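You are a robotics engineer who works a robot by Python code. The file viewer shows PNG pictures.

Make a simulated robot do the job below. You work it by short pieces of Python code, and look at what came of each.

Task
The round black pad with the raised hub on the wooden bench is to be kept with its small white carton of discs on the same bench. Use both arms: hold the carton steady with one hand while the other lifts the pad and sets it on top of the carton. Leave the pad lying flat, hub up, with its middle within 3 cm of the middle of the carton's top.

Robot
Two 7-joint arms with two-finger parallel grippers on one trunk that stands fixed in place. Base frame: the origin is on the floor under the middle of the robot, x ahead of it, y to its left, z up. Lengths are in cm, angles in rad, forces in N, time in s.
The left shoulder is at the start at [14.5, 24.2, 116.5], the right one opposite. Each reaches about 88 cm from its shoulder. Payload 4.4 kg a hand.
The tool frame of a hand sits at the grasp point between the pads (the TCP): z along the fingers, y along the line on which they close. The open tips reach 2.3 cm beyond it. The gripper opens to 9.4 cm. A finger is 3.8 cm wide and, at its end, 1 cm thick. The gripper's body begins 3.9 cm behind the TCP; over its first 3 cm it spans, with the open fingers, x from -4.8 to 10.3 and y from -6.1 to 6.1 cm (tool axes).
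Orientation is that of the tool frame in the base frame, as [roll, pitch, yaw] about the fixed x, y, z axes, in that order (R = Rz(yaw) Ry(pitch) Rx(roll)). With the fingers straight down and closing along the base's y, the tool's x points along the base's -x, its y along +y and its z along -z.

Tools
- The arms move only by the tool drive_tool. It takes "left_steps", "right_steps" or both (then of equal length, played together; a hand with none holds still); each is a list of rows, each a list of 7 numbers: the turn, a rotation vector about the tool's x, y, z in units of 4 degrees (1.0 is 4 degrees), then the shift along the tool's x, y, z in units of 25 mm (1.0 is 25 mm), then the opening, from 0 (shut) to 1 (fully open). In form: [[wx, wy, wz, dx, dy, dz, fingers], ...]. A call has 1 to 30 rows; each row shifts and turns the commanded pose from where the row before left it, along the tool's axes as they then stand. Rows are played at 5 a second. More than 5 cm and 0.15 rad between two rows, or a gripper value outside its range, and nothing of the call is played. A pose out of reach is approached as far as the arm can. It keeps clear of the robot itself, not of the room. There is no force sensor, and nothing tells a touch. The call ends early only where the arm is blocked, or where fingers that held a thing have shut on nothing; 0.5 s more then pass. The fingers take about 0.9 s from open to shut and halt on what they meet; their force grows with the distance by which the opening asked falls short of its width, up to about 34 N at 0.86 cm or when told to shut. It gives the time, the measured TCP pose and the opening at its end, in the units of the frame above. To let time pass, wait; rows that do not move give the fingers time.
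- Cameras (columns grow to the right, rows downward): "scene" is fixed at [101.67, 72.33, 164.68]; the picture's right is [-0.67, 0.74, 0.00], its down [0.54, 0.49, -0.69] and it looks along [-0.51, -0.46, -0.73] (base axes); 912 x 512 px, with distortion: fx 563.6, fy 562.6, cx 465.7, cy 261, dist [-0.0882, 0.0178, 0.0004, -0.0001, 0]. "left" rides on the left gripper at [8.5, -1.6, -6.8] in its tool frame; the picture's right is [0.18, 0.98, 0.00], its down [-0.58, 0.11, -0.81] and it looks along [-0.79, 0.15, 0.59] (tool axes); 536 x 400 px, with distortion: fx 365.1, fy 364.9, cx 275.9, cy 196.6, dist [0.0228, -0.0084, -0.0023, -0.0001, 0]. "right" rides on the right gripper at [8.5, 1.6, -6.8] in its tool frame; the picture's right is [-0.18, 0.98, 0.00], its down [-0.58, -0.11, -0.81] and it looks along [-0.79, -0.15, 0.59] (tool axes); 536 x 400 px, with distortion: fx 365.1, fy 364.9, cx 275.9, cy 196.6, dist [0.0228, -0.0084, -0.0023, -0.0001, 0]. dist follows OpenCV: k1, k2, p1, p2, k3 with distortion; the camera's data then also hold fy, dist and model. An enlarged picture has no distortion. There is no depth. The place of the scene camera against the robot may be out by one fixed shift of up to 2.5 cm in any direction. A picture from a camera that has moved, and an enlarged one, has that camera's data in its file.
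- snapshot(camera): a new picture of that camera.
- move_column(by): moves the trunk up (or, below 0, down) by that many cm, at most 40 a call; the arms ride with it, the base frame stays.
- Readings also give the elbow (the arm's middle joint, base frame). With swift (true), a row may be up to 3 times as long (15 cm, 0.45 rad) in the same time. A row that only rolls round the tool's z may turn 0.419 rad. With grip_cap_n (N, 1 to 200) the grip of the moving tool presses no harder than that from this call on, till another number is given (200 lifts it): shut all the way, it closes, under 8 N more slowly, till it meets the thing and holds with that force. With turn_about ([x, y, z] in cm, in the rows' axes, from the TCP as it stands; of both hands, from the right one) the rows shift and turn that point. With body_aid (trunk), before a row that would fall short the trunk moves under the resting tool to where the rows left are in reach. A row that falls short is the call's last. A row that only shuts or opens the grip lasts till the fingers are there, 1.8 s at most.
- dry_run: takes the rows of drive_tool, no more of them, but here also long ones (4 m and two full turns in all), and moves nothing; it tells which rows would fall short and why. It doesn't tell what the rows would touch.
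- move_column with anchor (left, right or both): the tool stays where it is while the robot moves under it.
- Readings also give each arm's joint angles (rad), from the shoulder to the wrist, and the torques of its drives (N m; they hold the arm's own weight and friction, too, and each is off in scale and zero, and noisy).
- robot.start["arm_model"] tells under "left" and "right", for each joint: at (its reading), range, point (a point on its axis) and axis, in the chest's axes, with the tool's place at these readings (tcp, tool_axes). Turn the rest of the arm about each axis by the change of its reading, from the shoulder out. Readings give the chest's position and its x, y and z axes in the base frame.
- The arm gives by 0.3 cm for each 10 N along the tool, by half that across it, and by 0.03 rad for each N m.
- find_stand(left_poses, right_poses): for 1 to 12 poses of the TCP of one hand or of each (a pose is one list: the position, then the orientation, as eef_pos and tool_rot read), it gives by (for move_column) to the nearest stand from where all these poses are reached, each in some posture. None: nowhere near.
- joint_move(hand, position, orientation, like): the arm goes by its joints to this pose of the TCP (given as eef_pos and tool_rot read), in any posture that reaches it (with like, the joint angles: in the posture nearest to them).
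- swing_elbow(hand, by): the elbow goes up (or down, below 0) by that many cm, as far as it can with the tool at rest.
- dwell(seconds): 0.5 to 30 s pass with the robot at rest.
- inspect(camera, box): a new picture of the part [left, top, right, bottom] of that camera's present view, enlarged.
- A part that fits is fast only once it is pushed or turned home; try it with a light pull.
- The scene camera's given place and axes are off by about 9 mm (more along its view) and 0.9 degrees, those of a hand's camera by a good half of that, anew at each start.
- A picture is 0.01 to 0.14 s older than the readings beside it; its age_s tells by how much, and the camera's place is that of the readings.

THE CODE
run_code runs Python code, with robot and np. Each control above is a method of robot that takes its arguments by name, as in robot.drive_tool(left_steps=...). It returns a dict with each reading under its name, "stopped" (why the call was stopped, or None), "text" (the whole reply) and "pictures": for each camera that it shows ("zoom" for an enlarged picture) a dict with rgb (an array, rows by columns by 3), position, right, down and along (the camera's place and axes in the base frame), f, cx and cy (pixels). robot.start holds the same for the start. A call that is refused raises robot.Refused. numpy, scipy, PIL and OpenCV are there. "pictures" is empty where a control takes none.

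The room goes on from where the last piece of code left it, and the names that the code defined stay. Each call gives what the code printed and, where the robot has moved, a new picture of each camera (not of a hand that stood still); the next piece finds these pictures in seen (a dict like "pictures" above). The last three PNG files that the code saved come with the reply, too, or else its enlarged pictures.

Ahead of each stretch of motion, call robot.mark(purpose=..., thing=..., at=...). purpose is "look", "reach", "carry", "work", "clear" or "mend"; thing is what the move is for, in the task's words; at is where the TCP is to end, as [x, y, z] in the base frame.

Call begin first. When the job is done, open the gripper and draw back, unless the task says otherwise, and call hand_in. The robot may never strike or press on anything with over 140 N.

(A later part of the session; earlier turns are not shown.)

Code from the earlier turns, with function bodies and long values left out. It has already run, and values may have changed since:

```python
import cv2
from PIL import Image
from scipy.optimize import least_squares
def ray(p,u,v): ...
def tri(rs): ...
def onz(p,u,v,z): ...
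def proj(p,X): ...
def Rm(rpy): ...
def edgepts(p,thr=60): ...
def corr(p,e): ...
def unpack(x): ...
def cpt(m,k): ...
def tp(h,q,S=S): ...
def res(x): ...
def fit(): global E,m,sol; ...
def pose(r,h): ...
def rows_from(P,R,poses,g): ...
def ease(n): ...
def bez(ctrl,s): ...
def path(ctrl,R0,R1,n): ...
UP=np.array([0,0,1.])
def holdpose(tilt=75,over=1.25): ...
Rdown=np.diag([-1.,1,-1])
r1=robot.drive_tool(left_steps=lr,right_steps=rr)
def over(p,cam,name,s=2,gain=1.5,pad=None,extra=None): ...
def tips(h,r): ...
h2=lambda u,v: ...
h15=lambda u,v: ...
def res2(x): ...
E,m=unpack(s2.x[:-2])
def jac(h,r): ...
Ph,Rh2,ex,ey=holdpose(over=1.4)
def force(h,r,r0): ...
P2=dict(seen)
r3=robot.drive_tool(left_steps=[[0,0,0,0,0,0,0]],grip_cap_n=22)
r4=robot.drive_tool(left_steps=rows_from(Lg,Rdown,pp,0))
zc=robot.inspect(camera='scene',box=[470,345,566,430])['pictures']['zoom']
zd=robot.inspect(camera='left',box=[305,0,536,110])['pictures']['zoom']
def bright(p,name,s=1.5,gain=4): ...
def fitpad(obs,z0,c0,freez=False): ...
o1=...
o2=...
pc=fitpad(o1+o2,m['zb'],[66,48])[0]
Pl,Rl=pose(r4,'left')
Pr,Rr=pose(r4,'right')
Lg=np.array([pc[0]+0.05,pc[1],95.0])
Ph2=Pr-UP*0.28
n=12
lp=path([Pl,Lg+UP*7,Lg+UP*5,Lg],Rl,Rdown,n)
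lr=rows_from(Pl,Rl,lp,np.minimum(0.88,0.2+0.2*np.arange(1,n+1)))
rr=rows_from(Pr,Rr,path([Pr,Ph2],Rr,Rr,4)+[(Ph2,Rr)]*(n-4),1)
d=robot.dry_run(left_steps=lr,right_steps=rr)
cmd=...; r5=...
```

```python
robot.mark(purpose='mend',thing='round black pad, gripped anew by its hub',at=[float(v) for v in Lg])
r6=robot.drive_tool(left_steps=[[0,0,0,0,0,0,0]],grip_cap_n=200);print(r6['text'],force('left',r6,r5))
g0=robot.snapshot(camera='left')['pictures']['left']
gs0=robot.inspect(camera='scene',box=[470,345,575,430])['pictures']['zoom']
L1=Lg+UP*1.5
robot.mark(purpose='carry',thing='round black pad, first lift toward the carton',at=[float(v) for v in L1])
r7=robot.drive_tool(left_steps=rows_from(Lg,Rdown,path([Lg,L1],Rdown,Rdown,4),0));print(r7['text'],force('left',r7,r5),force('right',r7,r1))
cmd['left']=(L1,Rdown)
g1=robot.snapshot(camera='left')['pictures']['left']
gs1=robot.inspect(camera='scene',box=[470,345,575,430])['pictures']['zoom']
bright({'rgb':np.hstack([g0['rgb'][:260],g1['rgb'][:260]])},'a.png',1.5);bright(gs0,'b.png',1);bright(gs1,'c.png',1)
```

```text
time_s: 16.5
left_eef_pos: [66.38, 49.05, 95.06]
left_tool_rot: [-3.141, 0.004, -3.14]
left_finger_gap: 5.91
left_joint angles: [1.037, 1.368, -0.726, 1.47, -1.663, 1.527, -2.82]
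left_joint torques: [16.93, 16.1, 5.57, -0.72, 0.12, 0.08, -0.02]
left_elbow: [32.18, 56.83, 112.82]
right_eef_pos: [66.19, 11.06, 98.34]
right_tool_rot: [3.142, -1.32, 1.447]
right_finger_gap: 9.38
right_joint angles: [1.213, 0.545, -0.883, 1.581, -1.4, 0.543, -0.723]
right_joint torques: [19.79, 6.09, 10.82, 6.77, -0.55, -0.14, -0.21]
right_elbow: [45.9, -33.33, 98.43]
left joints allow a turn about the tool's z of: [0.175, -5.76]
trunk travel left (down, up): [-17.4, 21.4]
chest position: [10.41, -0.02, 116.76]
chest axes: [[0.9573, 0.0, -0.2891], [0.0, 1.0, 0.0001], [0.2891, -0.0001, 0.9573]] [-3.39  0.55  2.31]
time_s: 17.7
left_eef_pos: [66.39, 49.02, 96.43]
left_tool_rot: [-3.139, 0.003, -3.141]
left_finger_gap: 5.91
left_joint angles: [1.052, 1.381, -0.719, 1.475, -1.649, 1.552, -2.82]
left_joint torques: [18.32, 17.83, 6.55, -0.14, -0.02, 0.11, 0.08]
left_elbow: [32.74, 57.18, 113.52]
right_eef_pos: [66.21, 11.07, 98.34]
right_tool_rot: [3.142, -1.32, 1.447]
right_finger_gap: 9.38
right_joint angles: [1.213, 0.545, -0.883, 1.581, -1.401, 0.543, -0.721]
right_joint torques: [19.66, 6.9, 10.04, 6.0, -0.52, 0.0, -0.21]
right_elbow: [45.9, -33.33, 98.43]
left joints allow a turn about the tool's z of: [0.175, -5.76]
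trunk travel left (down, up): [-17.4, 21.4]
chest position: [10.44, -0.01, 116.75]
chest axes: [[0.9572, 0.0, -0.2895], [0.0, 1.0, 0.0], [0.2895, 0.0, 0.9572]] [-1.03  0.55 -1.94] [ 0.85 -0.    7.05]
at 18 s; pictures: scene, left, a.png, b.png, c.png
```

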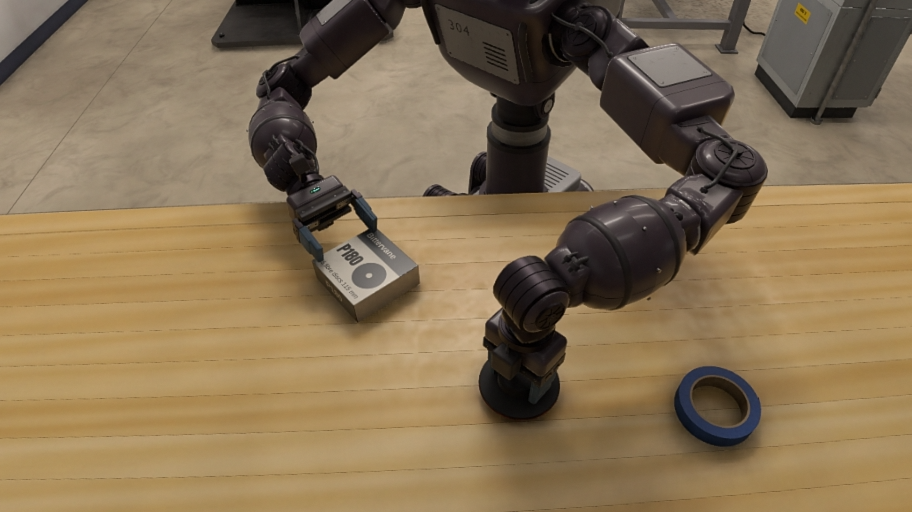

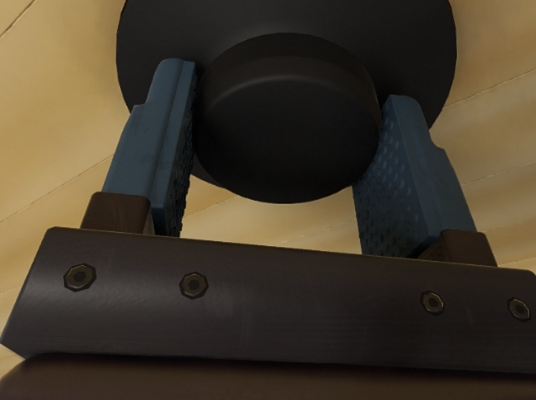

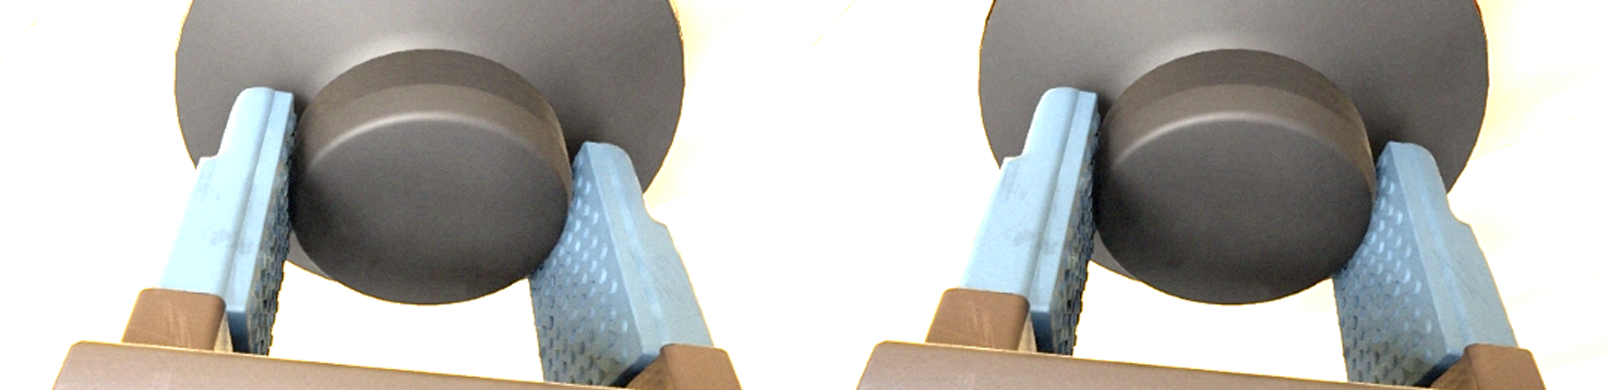

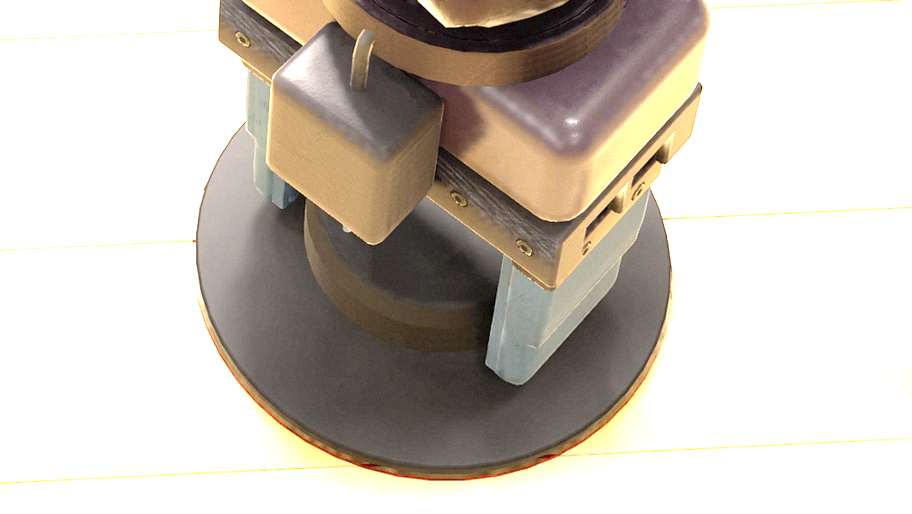

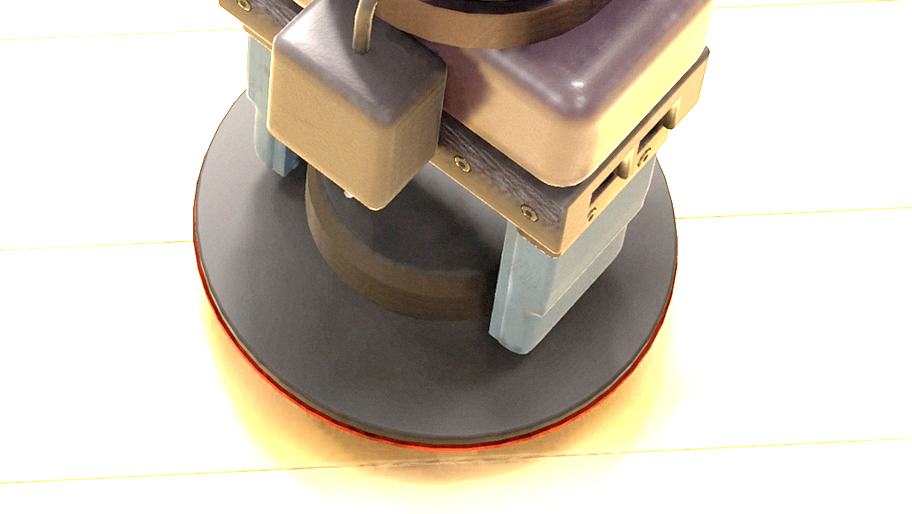

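```python
Lp=np.array([m['cx']+0.03,m['cy'],95.03+m['h']])+0.5*ey
Lhov=Lp+UP*1.0+ey*0.8
pp=path([L1,L1+UP*5.5+[0,-1.5,0],Lhov+UP*1.6+ey*17,Lhov+UP*1.0+ey*3,Lhov],Rdown,Rdown,22);print(np.array([p for p,_ in pp]))
lr=rows_from(L1,Rdown,pp,0)
d=robot.dry_run(left_steps=lr);print(d['text'])
if d['text'].startswith('every row'):
    robot.mark(purpose='carry',thing='round black pad onto the white carton',at=[float(v) for v in Lp])
    r8=robot.drive_tool(left_steps=lr);print(r8['text'],force('right',r8,r1),Lhov)
    cmd['left']=(Lhov,Rdown)
    ze=robot.inspect(camera='scene',box=[280,185,440,325])['pictures']['zoom']
    over(ze,'scene','a.png',s=1.5,gain=1.5,pad=pose(r8,'left')[0]-UP*3.65)
```

```text
[[ 66.38  49.03  96.68]
 [ 66.4   48.82  97.2 ]
 [ 66.46  48.34  97.93]
 [ 66.59  47.5   98.73]
 [ 66.78  46.3   99.46]
 [ 67.    44.8  100.08]
 [ 67.23  43.07 100.56]
 [ 67.44  41.15 100.93]
 [ 67.63  39.1  101.2 ]
 [ 67.78  36.97 101.38]
 [ 67.89  34.8  101.48]
 [ 67.96  32.62 101.53]
 [ 67.99  30.48 101.52]
 [ 67.97  28.41 101.47]
 [ 67.91  26.44 101.39]
 [ 67.83  24.63 101.28]
 [ 67.72  23.   101.15]
 [ 67.61  21.59 101.  ]
 [ 67.5   20.44 100.84]
 [ 67.4   19.58 100.69]
 [ 67.34  19.05 100.56]
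 [ 67.32  18.86 100.5 ]]
every row is in reach
time_s: 22.5
left_eef_pos: [67.32, 18.85, 100.44]
left_tool_rot: [-3.139, 0.003, -3.141]
left_finger_gap: 5.91
left_joint angles: [1.407, 0.972, -0.902, 1.691, -1.719, 1.73, -2.171]
left_joint torques: [22.58, 9.51, 6.41, 0.71, -0.09, 0.04, 0.04]
left_elbow: [45.52, 45.51, 111.51]
right_eef_pos: [66.29, 11.15, 98.4]
right_tool_rot: [3.142, -1.32, 1.447]
right_finger_gap: 9.38
right_joint angles: [1.213, 0.543, -0.883, 1.58, -1.4, 0.543, -0.723]
right_joint torques: [19.45, 7.1, 10.32, 6.28, -0.48, 0.01, -0.17]
right_elbow: [45.9, -33.33, 98.43]
left joints allow a turn about the tool's z of: [0.698, -5.236]
trunk travel left (down, up): [-17.4, 21.4]
chest position: [10.43, -0.02, 116.78]
chest axes: [[0.9574, 0.0, -0.2888], [0.0, 1.0, 0.0001], [0.2888, -0.0001, 0.9574]] [1.82 1.25 6.59] [ 67.32  18.86 100.5 ]
at 23 s; pictures: scene, left, a.png
```

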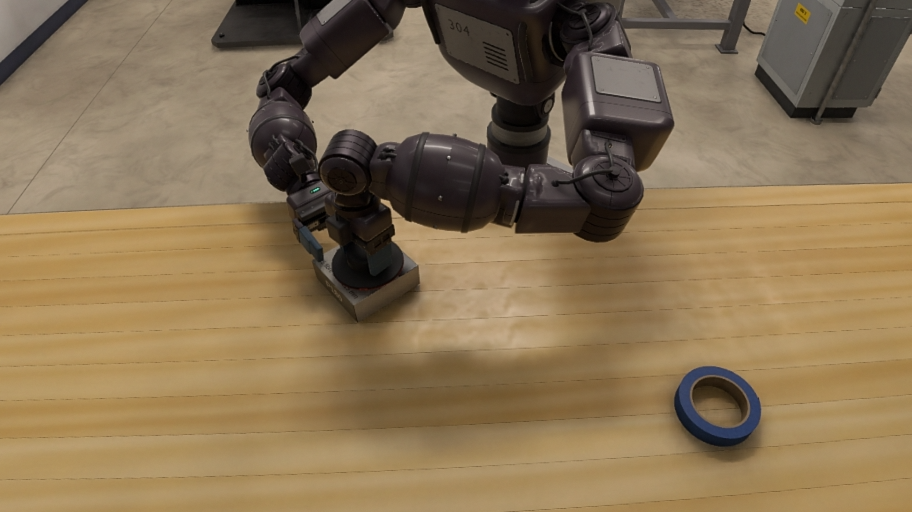

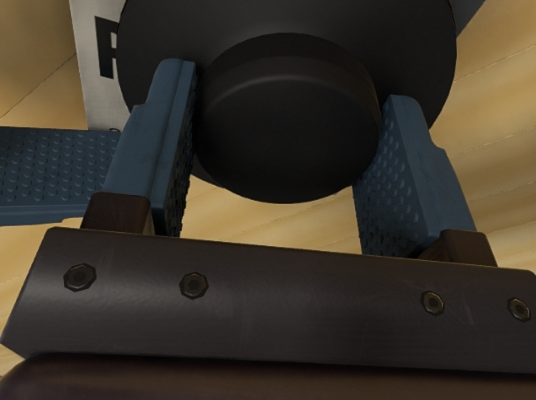

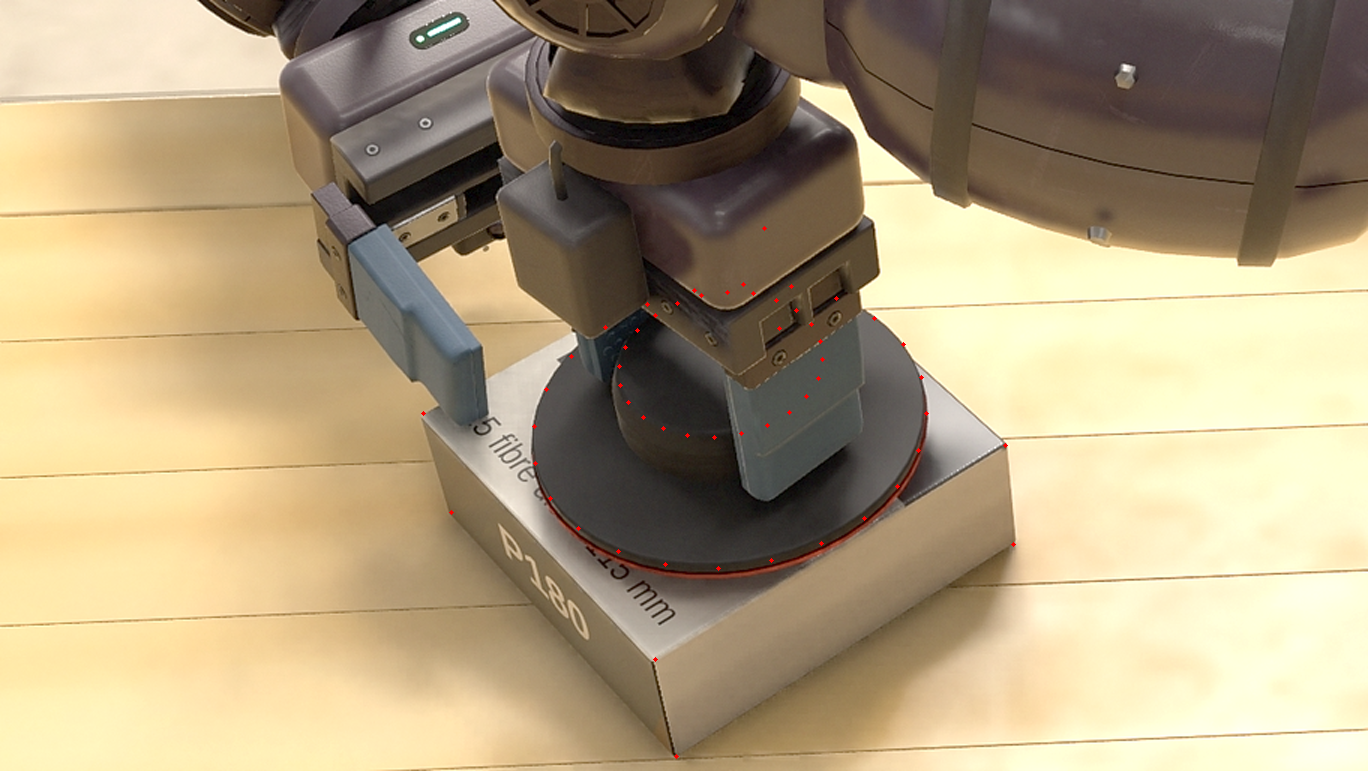

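```python
Lp2=Lp-UP*0.06-0.1*ey
lr=rows_from(Lhov,Rdown,path([Lhov,Lp2+UP*0.8,Lp2],Rdown,Rdown,6),0)
d=robot.dry_run(left_steps=lr);print(d['text'])
if d['text'].startswith('every row'):
    robot.mark(purpose='carry',thing='round black pad onto the white carton',at=[float(v) for v in Lp2])
    r9=robot.drive_tool(left_steps=lr);print(r9['text'],force('right',r9,r1),force('left',r9,r8),Lp2)
    cmd['left']=(Lp2,Rdown)
    ze=robot.inspect(camera='scene',box=[280,185,440,325])['pictures']['zoom']
    over(ze,'scene','a.png',s=1.5,gain=1.5,pad=pose(r9,'left')[0]-UP*3.65)
    bright(robot.snapshot(camera='right')['pictures']['right'],'b.png',2,1.6)
```

```text
every row is in reach
time_s: 23.9
left_eef_pos: [67.34, 17.86, 99.62]
left_tool_rot: [-3.139, 0.003, -3.141]
left_finger_gap: 5.91
left_joint angles: [1.403, 0.951, -0.913, 1.688, -1.735, 1.721, -2.159]
left_joint torques: [22.75, 9.09, 6.12, 0.64, -0.21, -0.04, 0.05]
left_elbow: [45.57, 44.5, 110.85]
right_eef_pos: [66.29, 11.15, 98.4]
right_tool_rot: [3.142, -1.32, 1.447]
right_finger_gap: 9.38
right_joint angles: [1.213, 0.543, -0.883, 1.581, -1.4, 0.543, -0.723]
right_joint torques: [19.39, 6.69, 10.57, 5.96, -0.57, -0.01, -0.17]
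right_elbow: [45.9, -33.33, 98.43]
left joints allow a turn about the tool's z of: [0.698, -5.236]
trunk travel left (down, up): [-17.4, 21.4]
chest position: [10.43, -0.02, 116.77]
chest axes: [[0.9574, 0.0001, -0.2889], [0.0, 1.0, 0.0001], [0.2889, -0.0001, 0.9574]] [ 0.65 -0.08  6.92] [-0.89  0.83  0.54] [67.21 17.97 99.44]
at 24 s; pictures: scene, left, a.png, b.png
```

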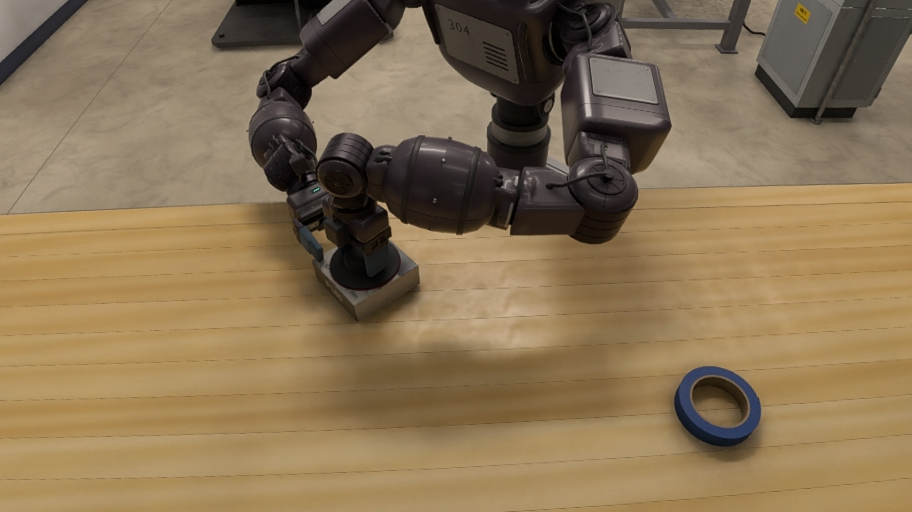

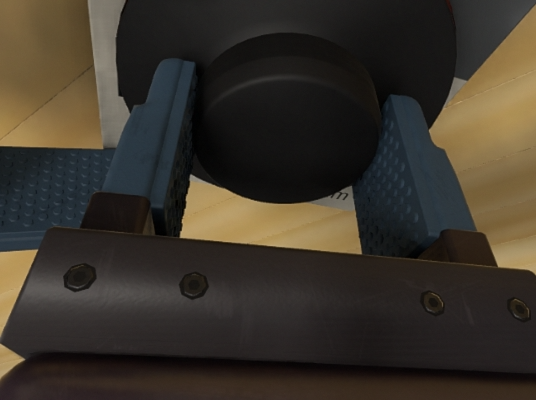

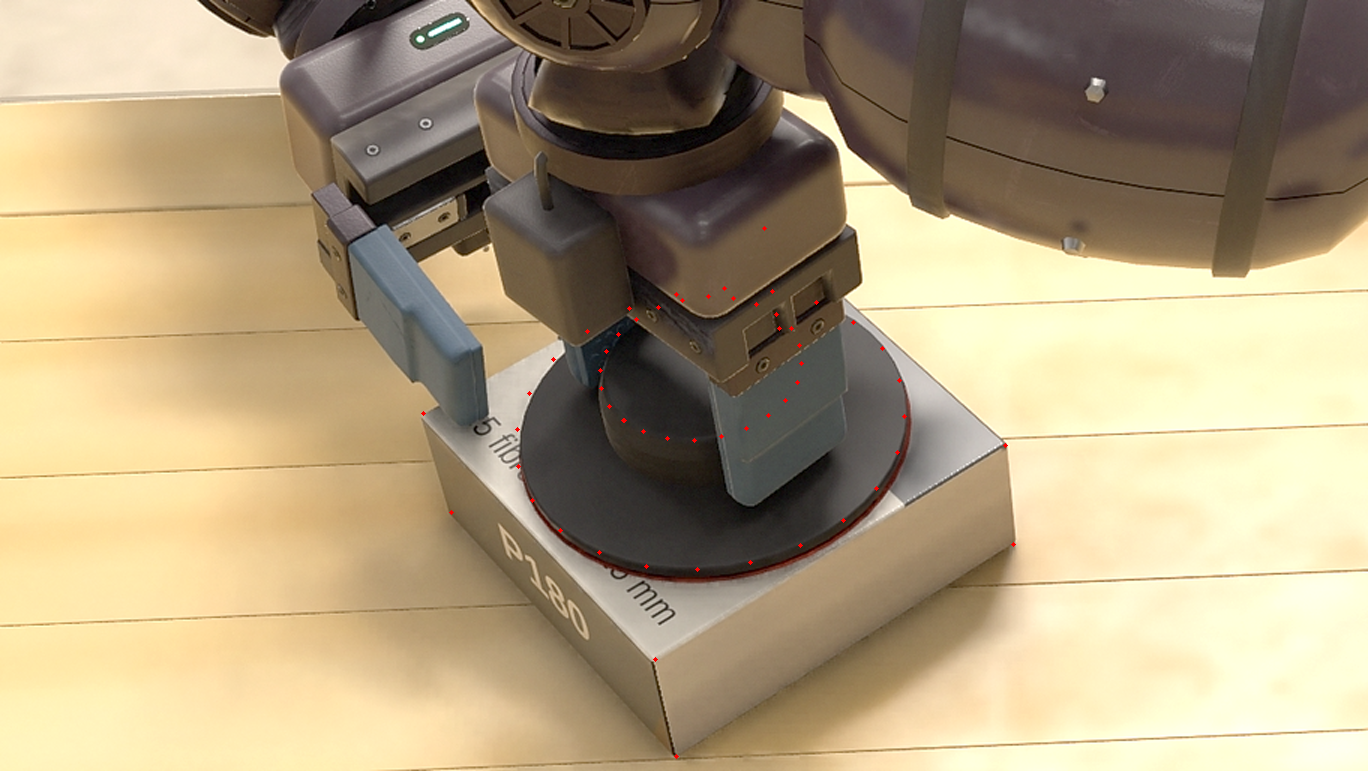

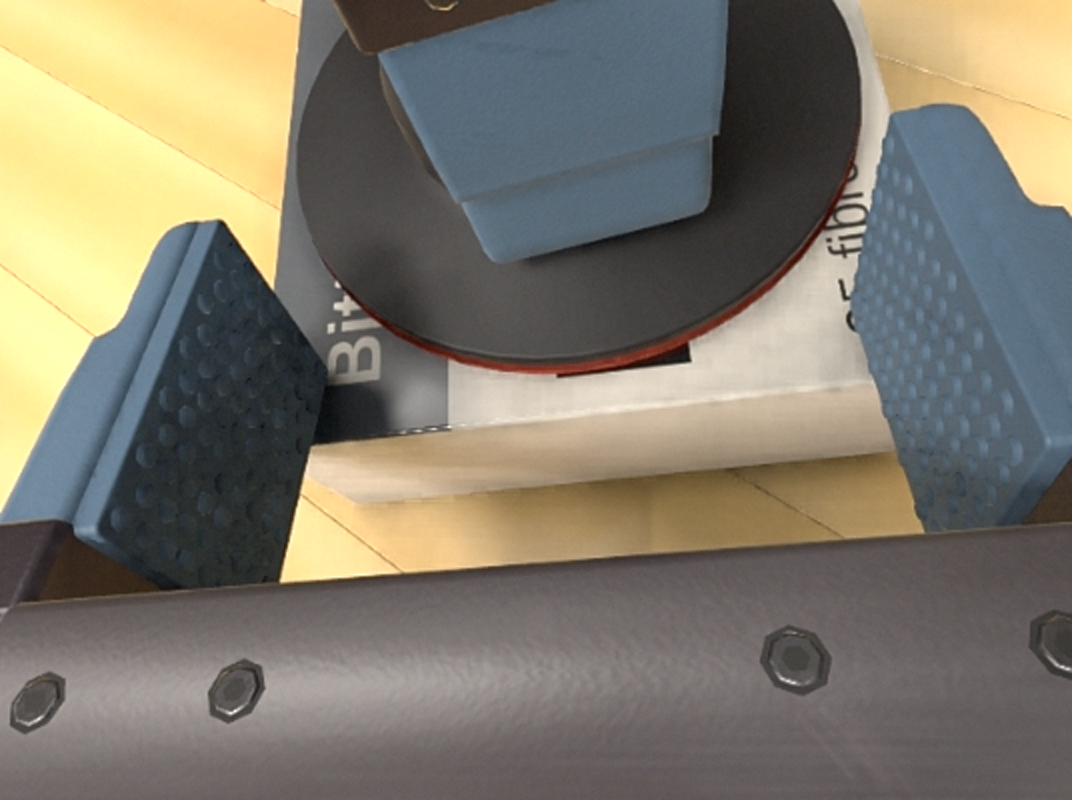

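```python
Lp3=Lp2-UP*0.18
robot.mark(purpose='carry',thing='round black pad onto the white carton',at=[float(v) for v in Lp3])
r10=robot.drive_tool(left_steps=rows_from(Lp2,Rdown,[(Lp3,Rdown)],0));f=force('left',r10,r8);print(r10['left_eef_pos'],f,force('right',r10,r1),r10['stopped'])
cmd['left']=(Lp3,Rdown)
Lout=Lp3+np.array([-6,14,14])
lr=[[0,0,0,0,0,0,0.88]]+rows_from(Lp3,Rdown,path([Lp3,Lp3+UP*6,Lp3+UP*10+[0,2,0],Lout],Rdown,Rdown,12),np.r_[[0.88]*6,[1]*6])
d=robot.dry_run(left_steps=lr);print(d['text'])
if f[2]>1.5 and r10['stopped'] is None and d['text'].startswith('every row'):
    robot.mark(purpose='clear',thing='round black pad',at=[float(v) for v in Lout])
    r11=robot.drive_tool(left_steps=lr);print(r11['text'],force('right',r11,r1))
    cmd['left']=(Lout,Rdown)
```

```text
[67.32, 17.85, 99.57] [-0.75  1.29  3.3 ] [1.65 1.04 6.12] None
every row is in reach
time_s: 27.8
left_eef_pos: [61.28, 31.87, 113.38]
left_tool_rot: [-3.141, 0.001, 3.139]
left_finger_gap: 9.38
left_joint angles: [1.501, 1.408, -0.86, 1.852, -1.405, 1.782, -2.313]
left_joint torques: [17.6, 9.88, 6.04, -2.82, -0.02, 0.07, 0.0]
left_elbow: [36.12, 54.72, 121.73]
right_eef_pos: [66.27, 11.16, 98.4]
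right_tool_rot: [3.142, -1.32, 1.447]
right_finger_gap: 9.38
right_joint angles: [1.215, 0.545, -0.883, 1.581, -1.401, 0.543, -0.721]
right_joint torques: [19.66, 6.87, 10.28, 6.52, -0.42, -0.14, -0.2]
right_elbow: [45.9, -33.33, 98.43]
left joints allow a turn about the tool's z of: [0.698, -5.236]
trunk travel left (down, up): [-17.4, 21.4]
chest position: [10.52, -0.02, 116.68]
chest axes: [[0.9571, 0.0001, -0.2898], [0.0, 1.0, 0.0001], [0.2898, -0.0001, 0.9571]] [2.03 0.88 6.31]
at 28 s; pictures: scene, left
```

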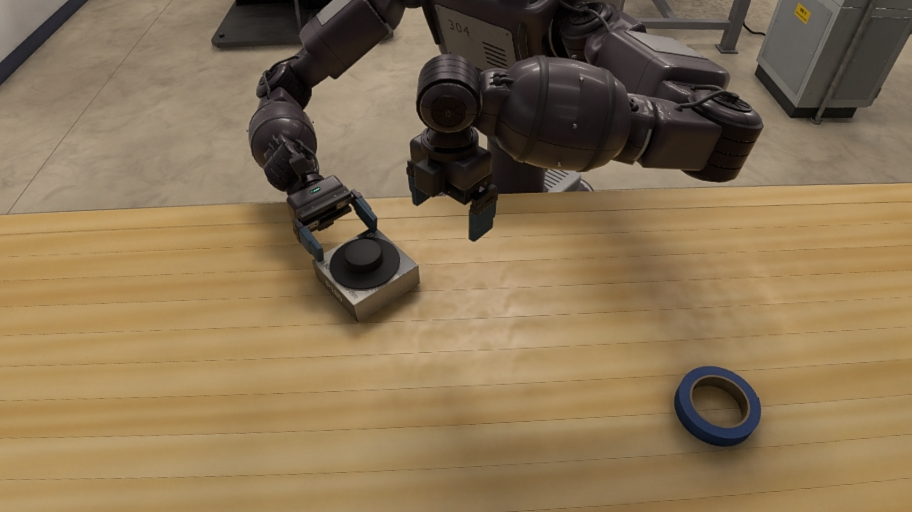

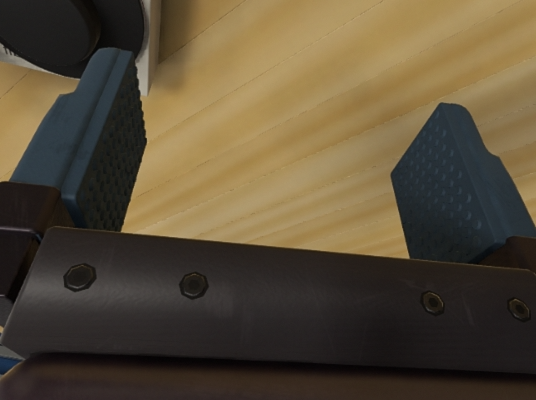

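```python
P0,R0=cmd['right'];Rout=P0+np.array([-4,-11,12])
rr=rows_from(P0,R0,path([P0,P0+UP*4,Rout],R0,R0,12),1)
d=robot.dry_run(right_steps=rr);print(d['text'])
if d['text'].startswith('every row'):
    robot.mark(purpose='clear',thing='white carton of discs',at=[float(v) for v in Rout])
    r12=robot.drive_tool(right_steps=rr);print(r12['text'])
    zf=robot.inspect(camera='scene',box=[295,210,445,340])['pictures']['zoom']
    over(zf,'scene','a.png',s=1.5,gain=1.5,pad=np.array([m['cx'],m['cy'],m['zb']+m['h']]))
```

```text
every row is in reach
time_s: 30.7
left_eef_pos: [61.32, 31.87, 113.42]
left_tool_rot: [-3.141, -0.001, 3.139]
left_finger_gap: 9.38
left_joint angles: [1.501, 1.407, -0.86, 1.85, -1.405, 1.784, -2.313]
left_joint torques: [17.72, 9.48, 5.8, -3.05, -0.1, 0.06, 0.03]
left_elbow: [36.17, 54.88, 121.77]
right_eef_pos: [62.17, 0.06, 110.24]
right_tool_rot: [3.141, -1.311, 1.449]
right_finger_gap: 9.38
right_joint angles: [1.225, 0.885, -0.74, 1.929, -1.33, 0.623, -0.492]
right_joint torques: [20.48, 9.09, 13.73, 5.39, -0.04, -0.96, -0.13]
right_elbow: [43.91, -44.53, 104.9]
right joints allow a turn about the tool's z of: [5.585, -2.443]
trunk travel left (down, up): [-17.4, 21.4]
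chest position: [10.56, 0.07, 116.69]
chest axes: [[0.957, -0.0001, -0.2902], [0.0, 1.0, -0.0001], [0.2902, 0.0001, 0.957]]
at 31 s; pictures: scene, right, a.png
```

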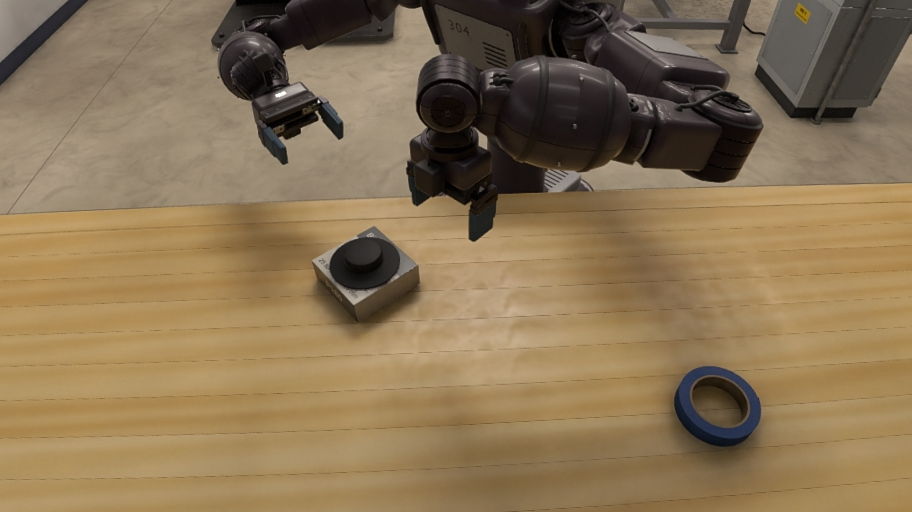

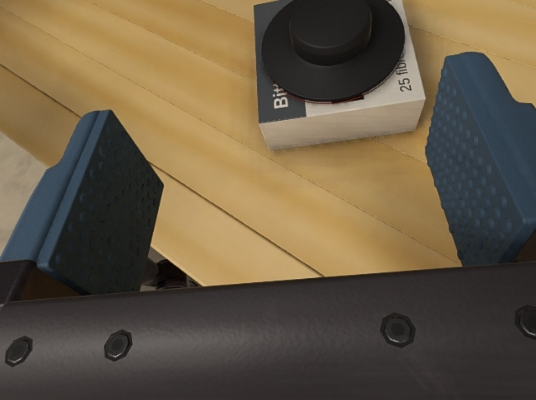

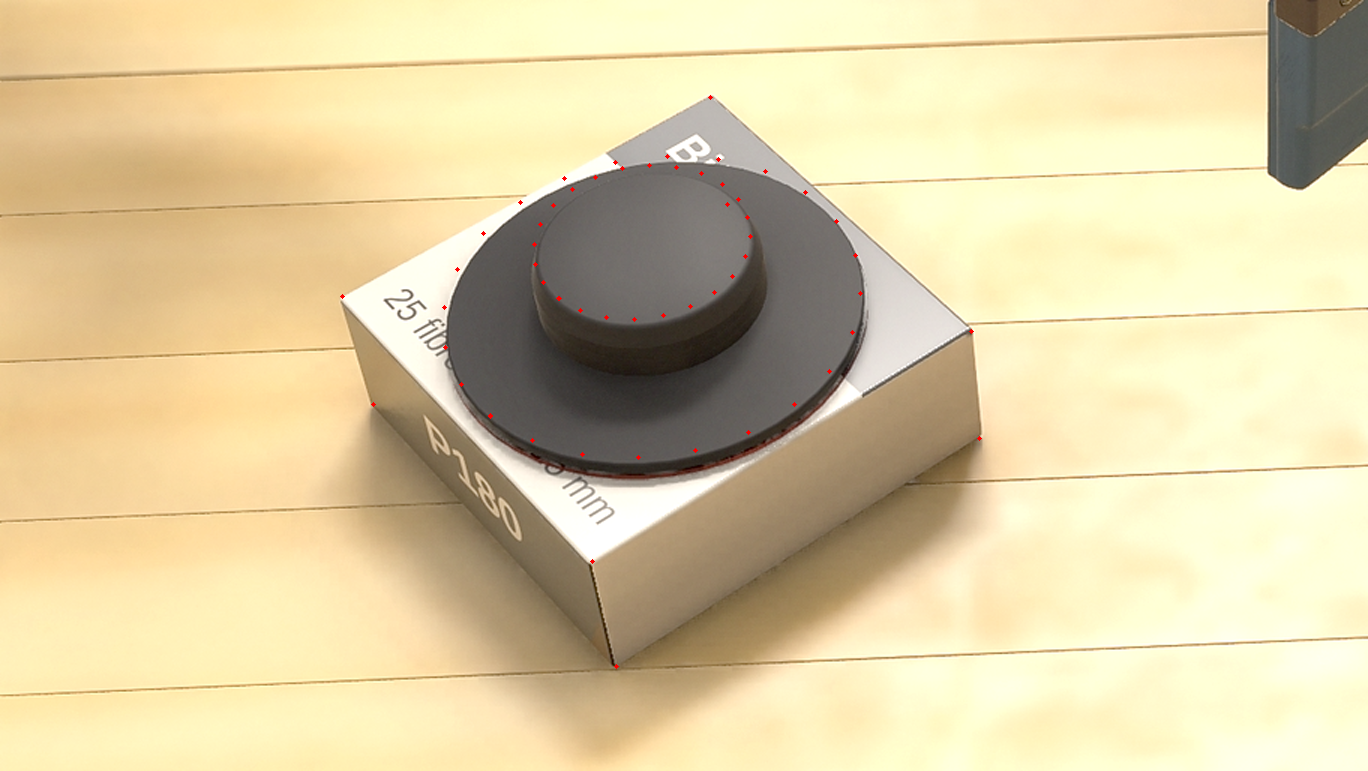

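Request:
hand_in()

```text
Handed in.
```

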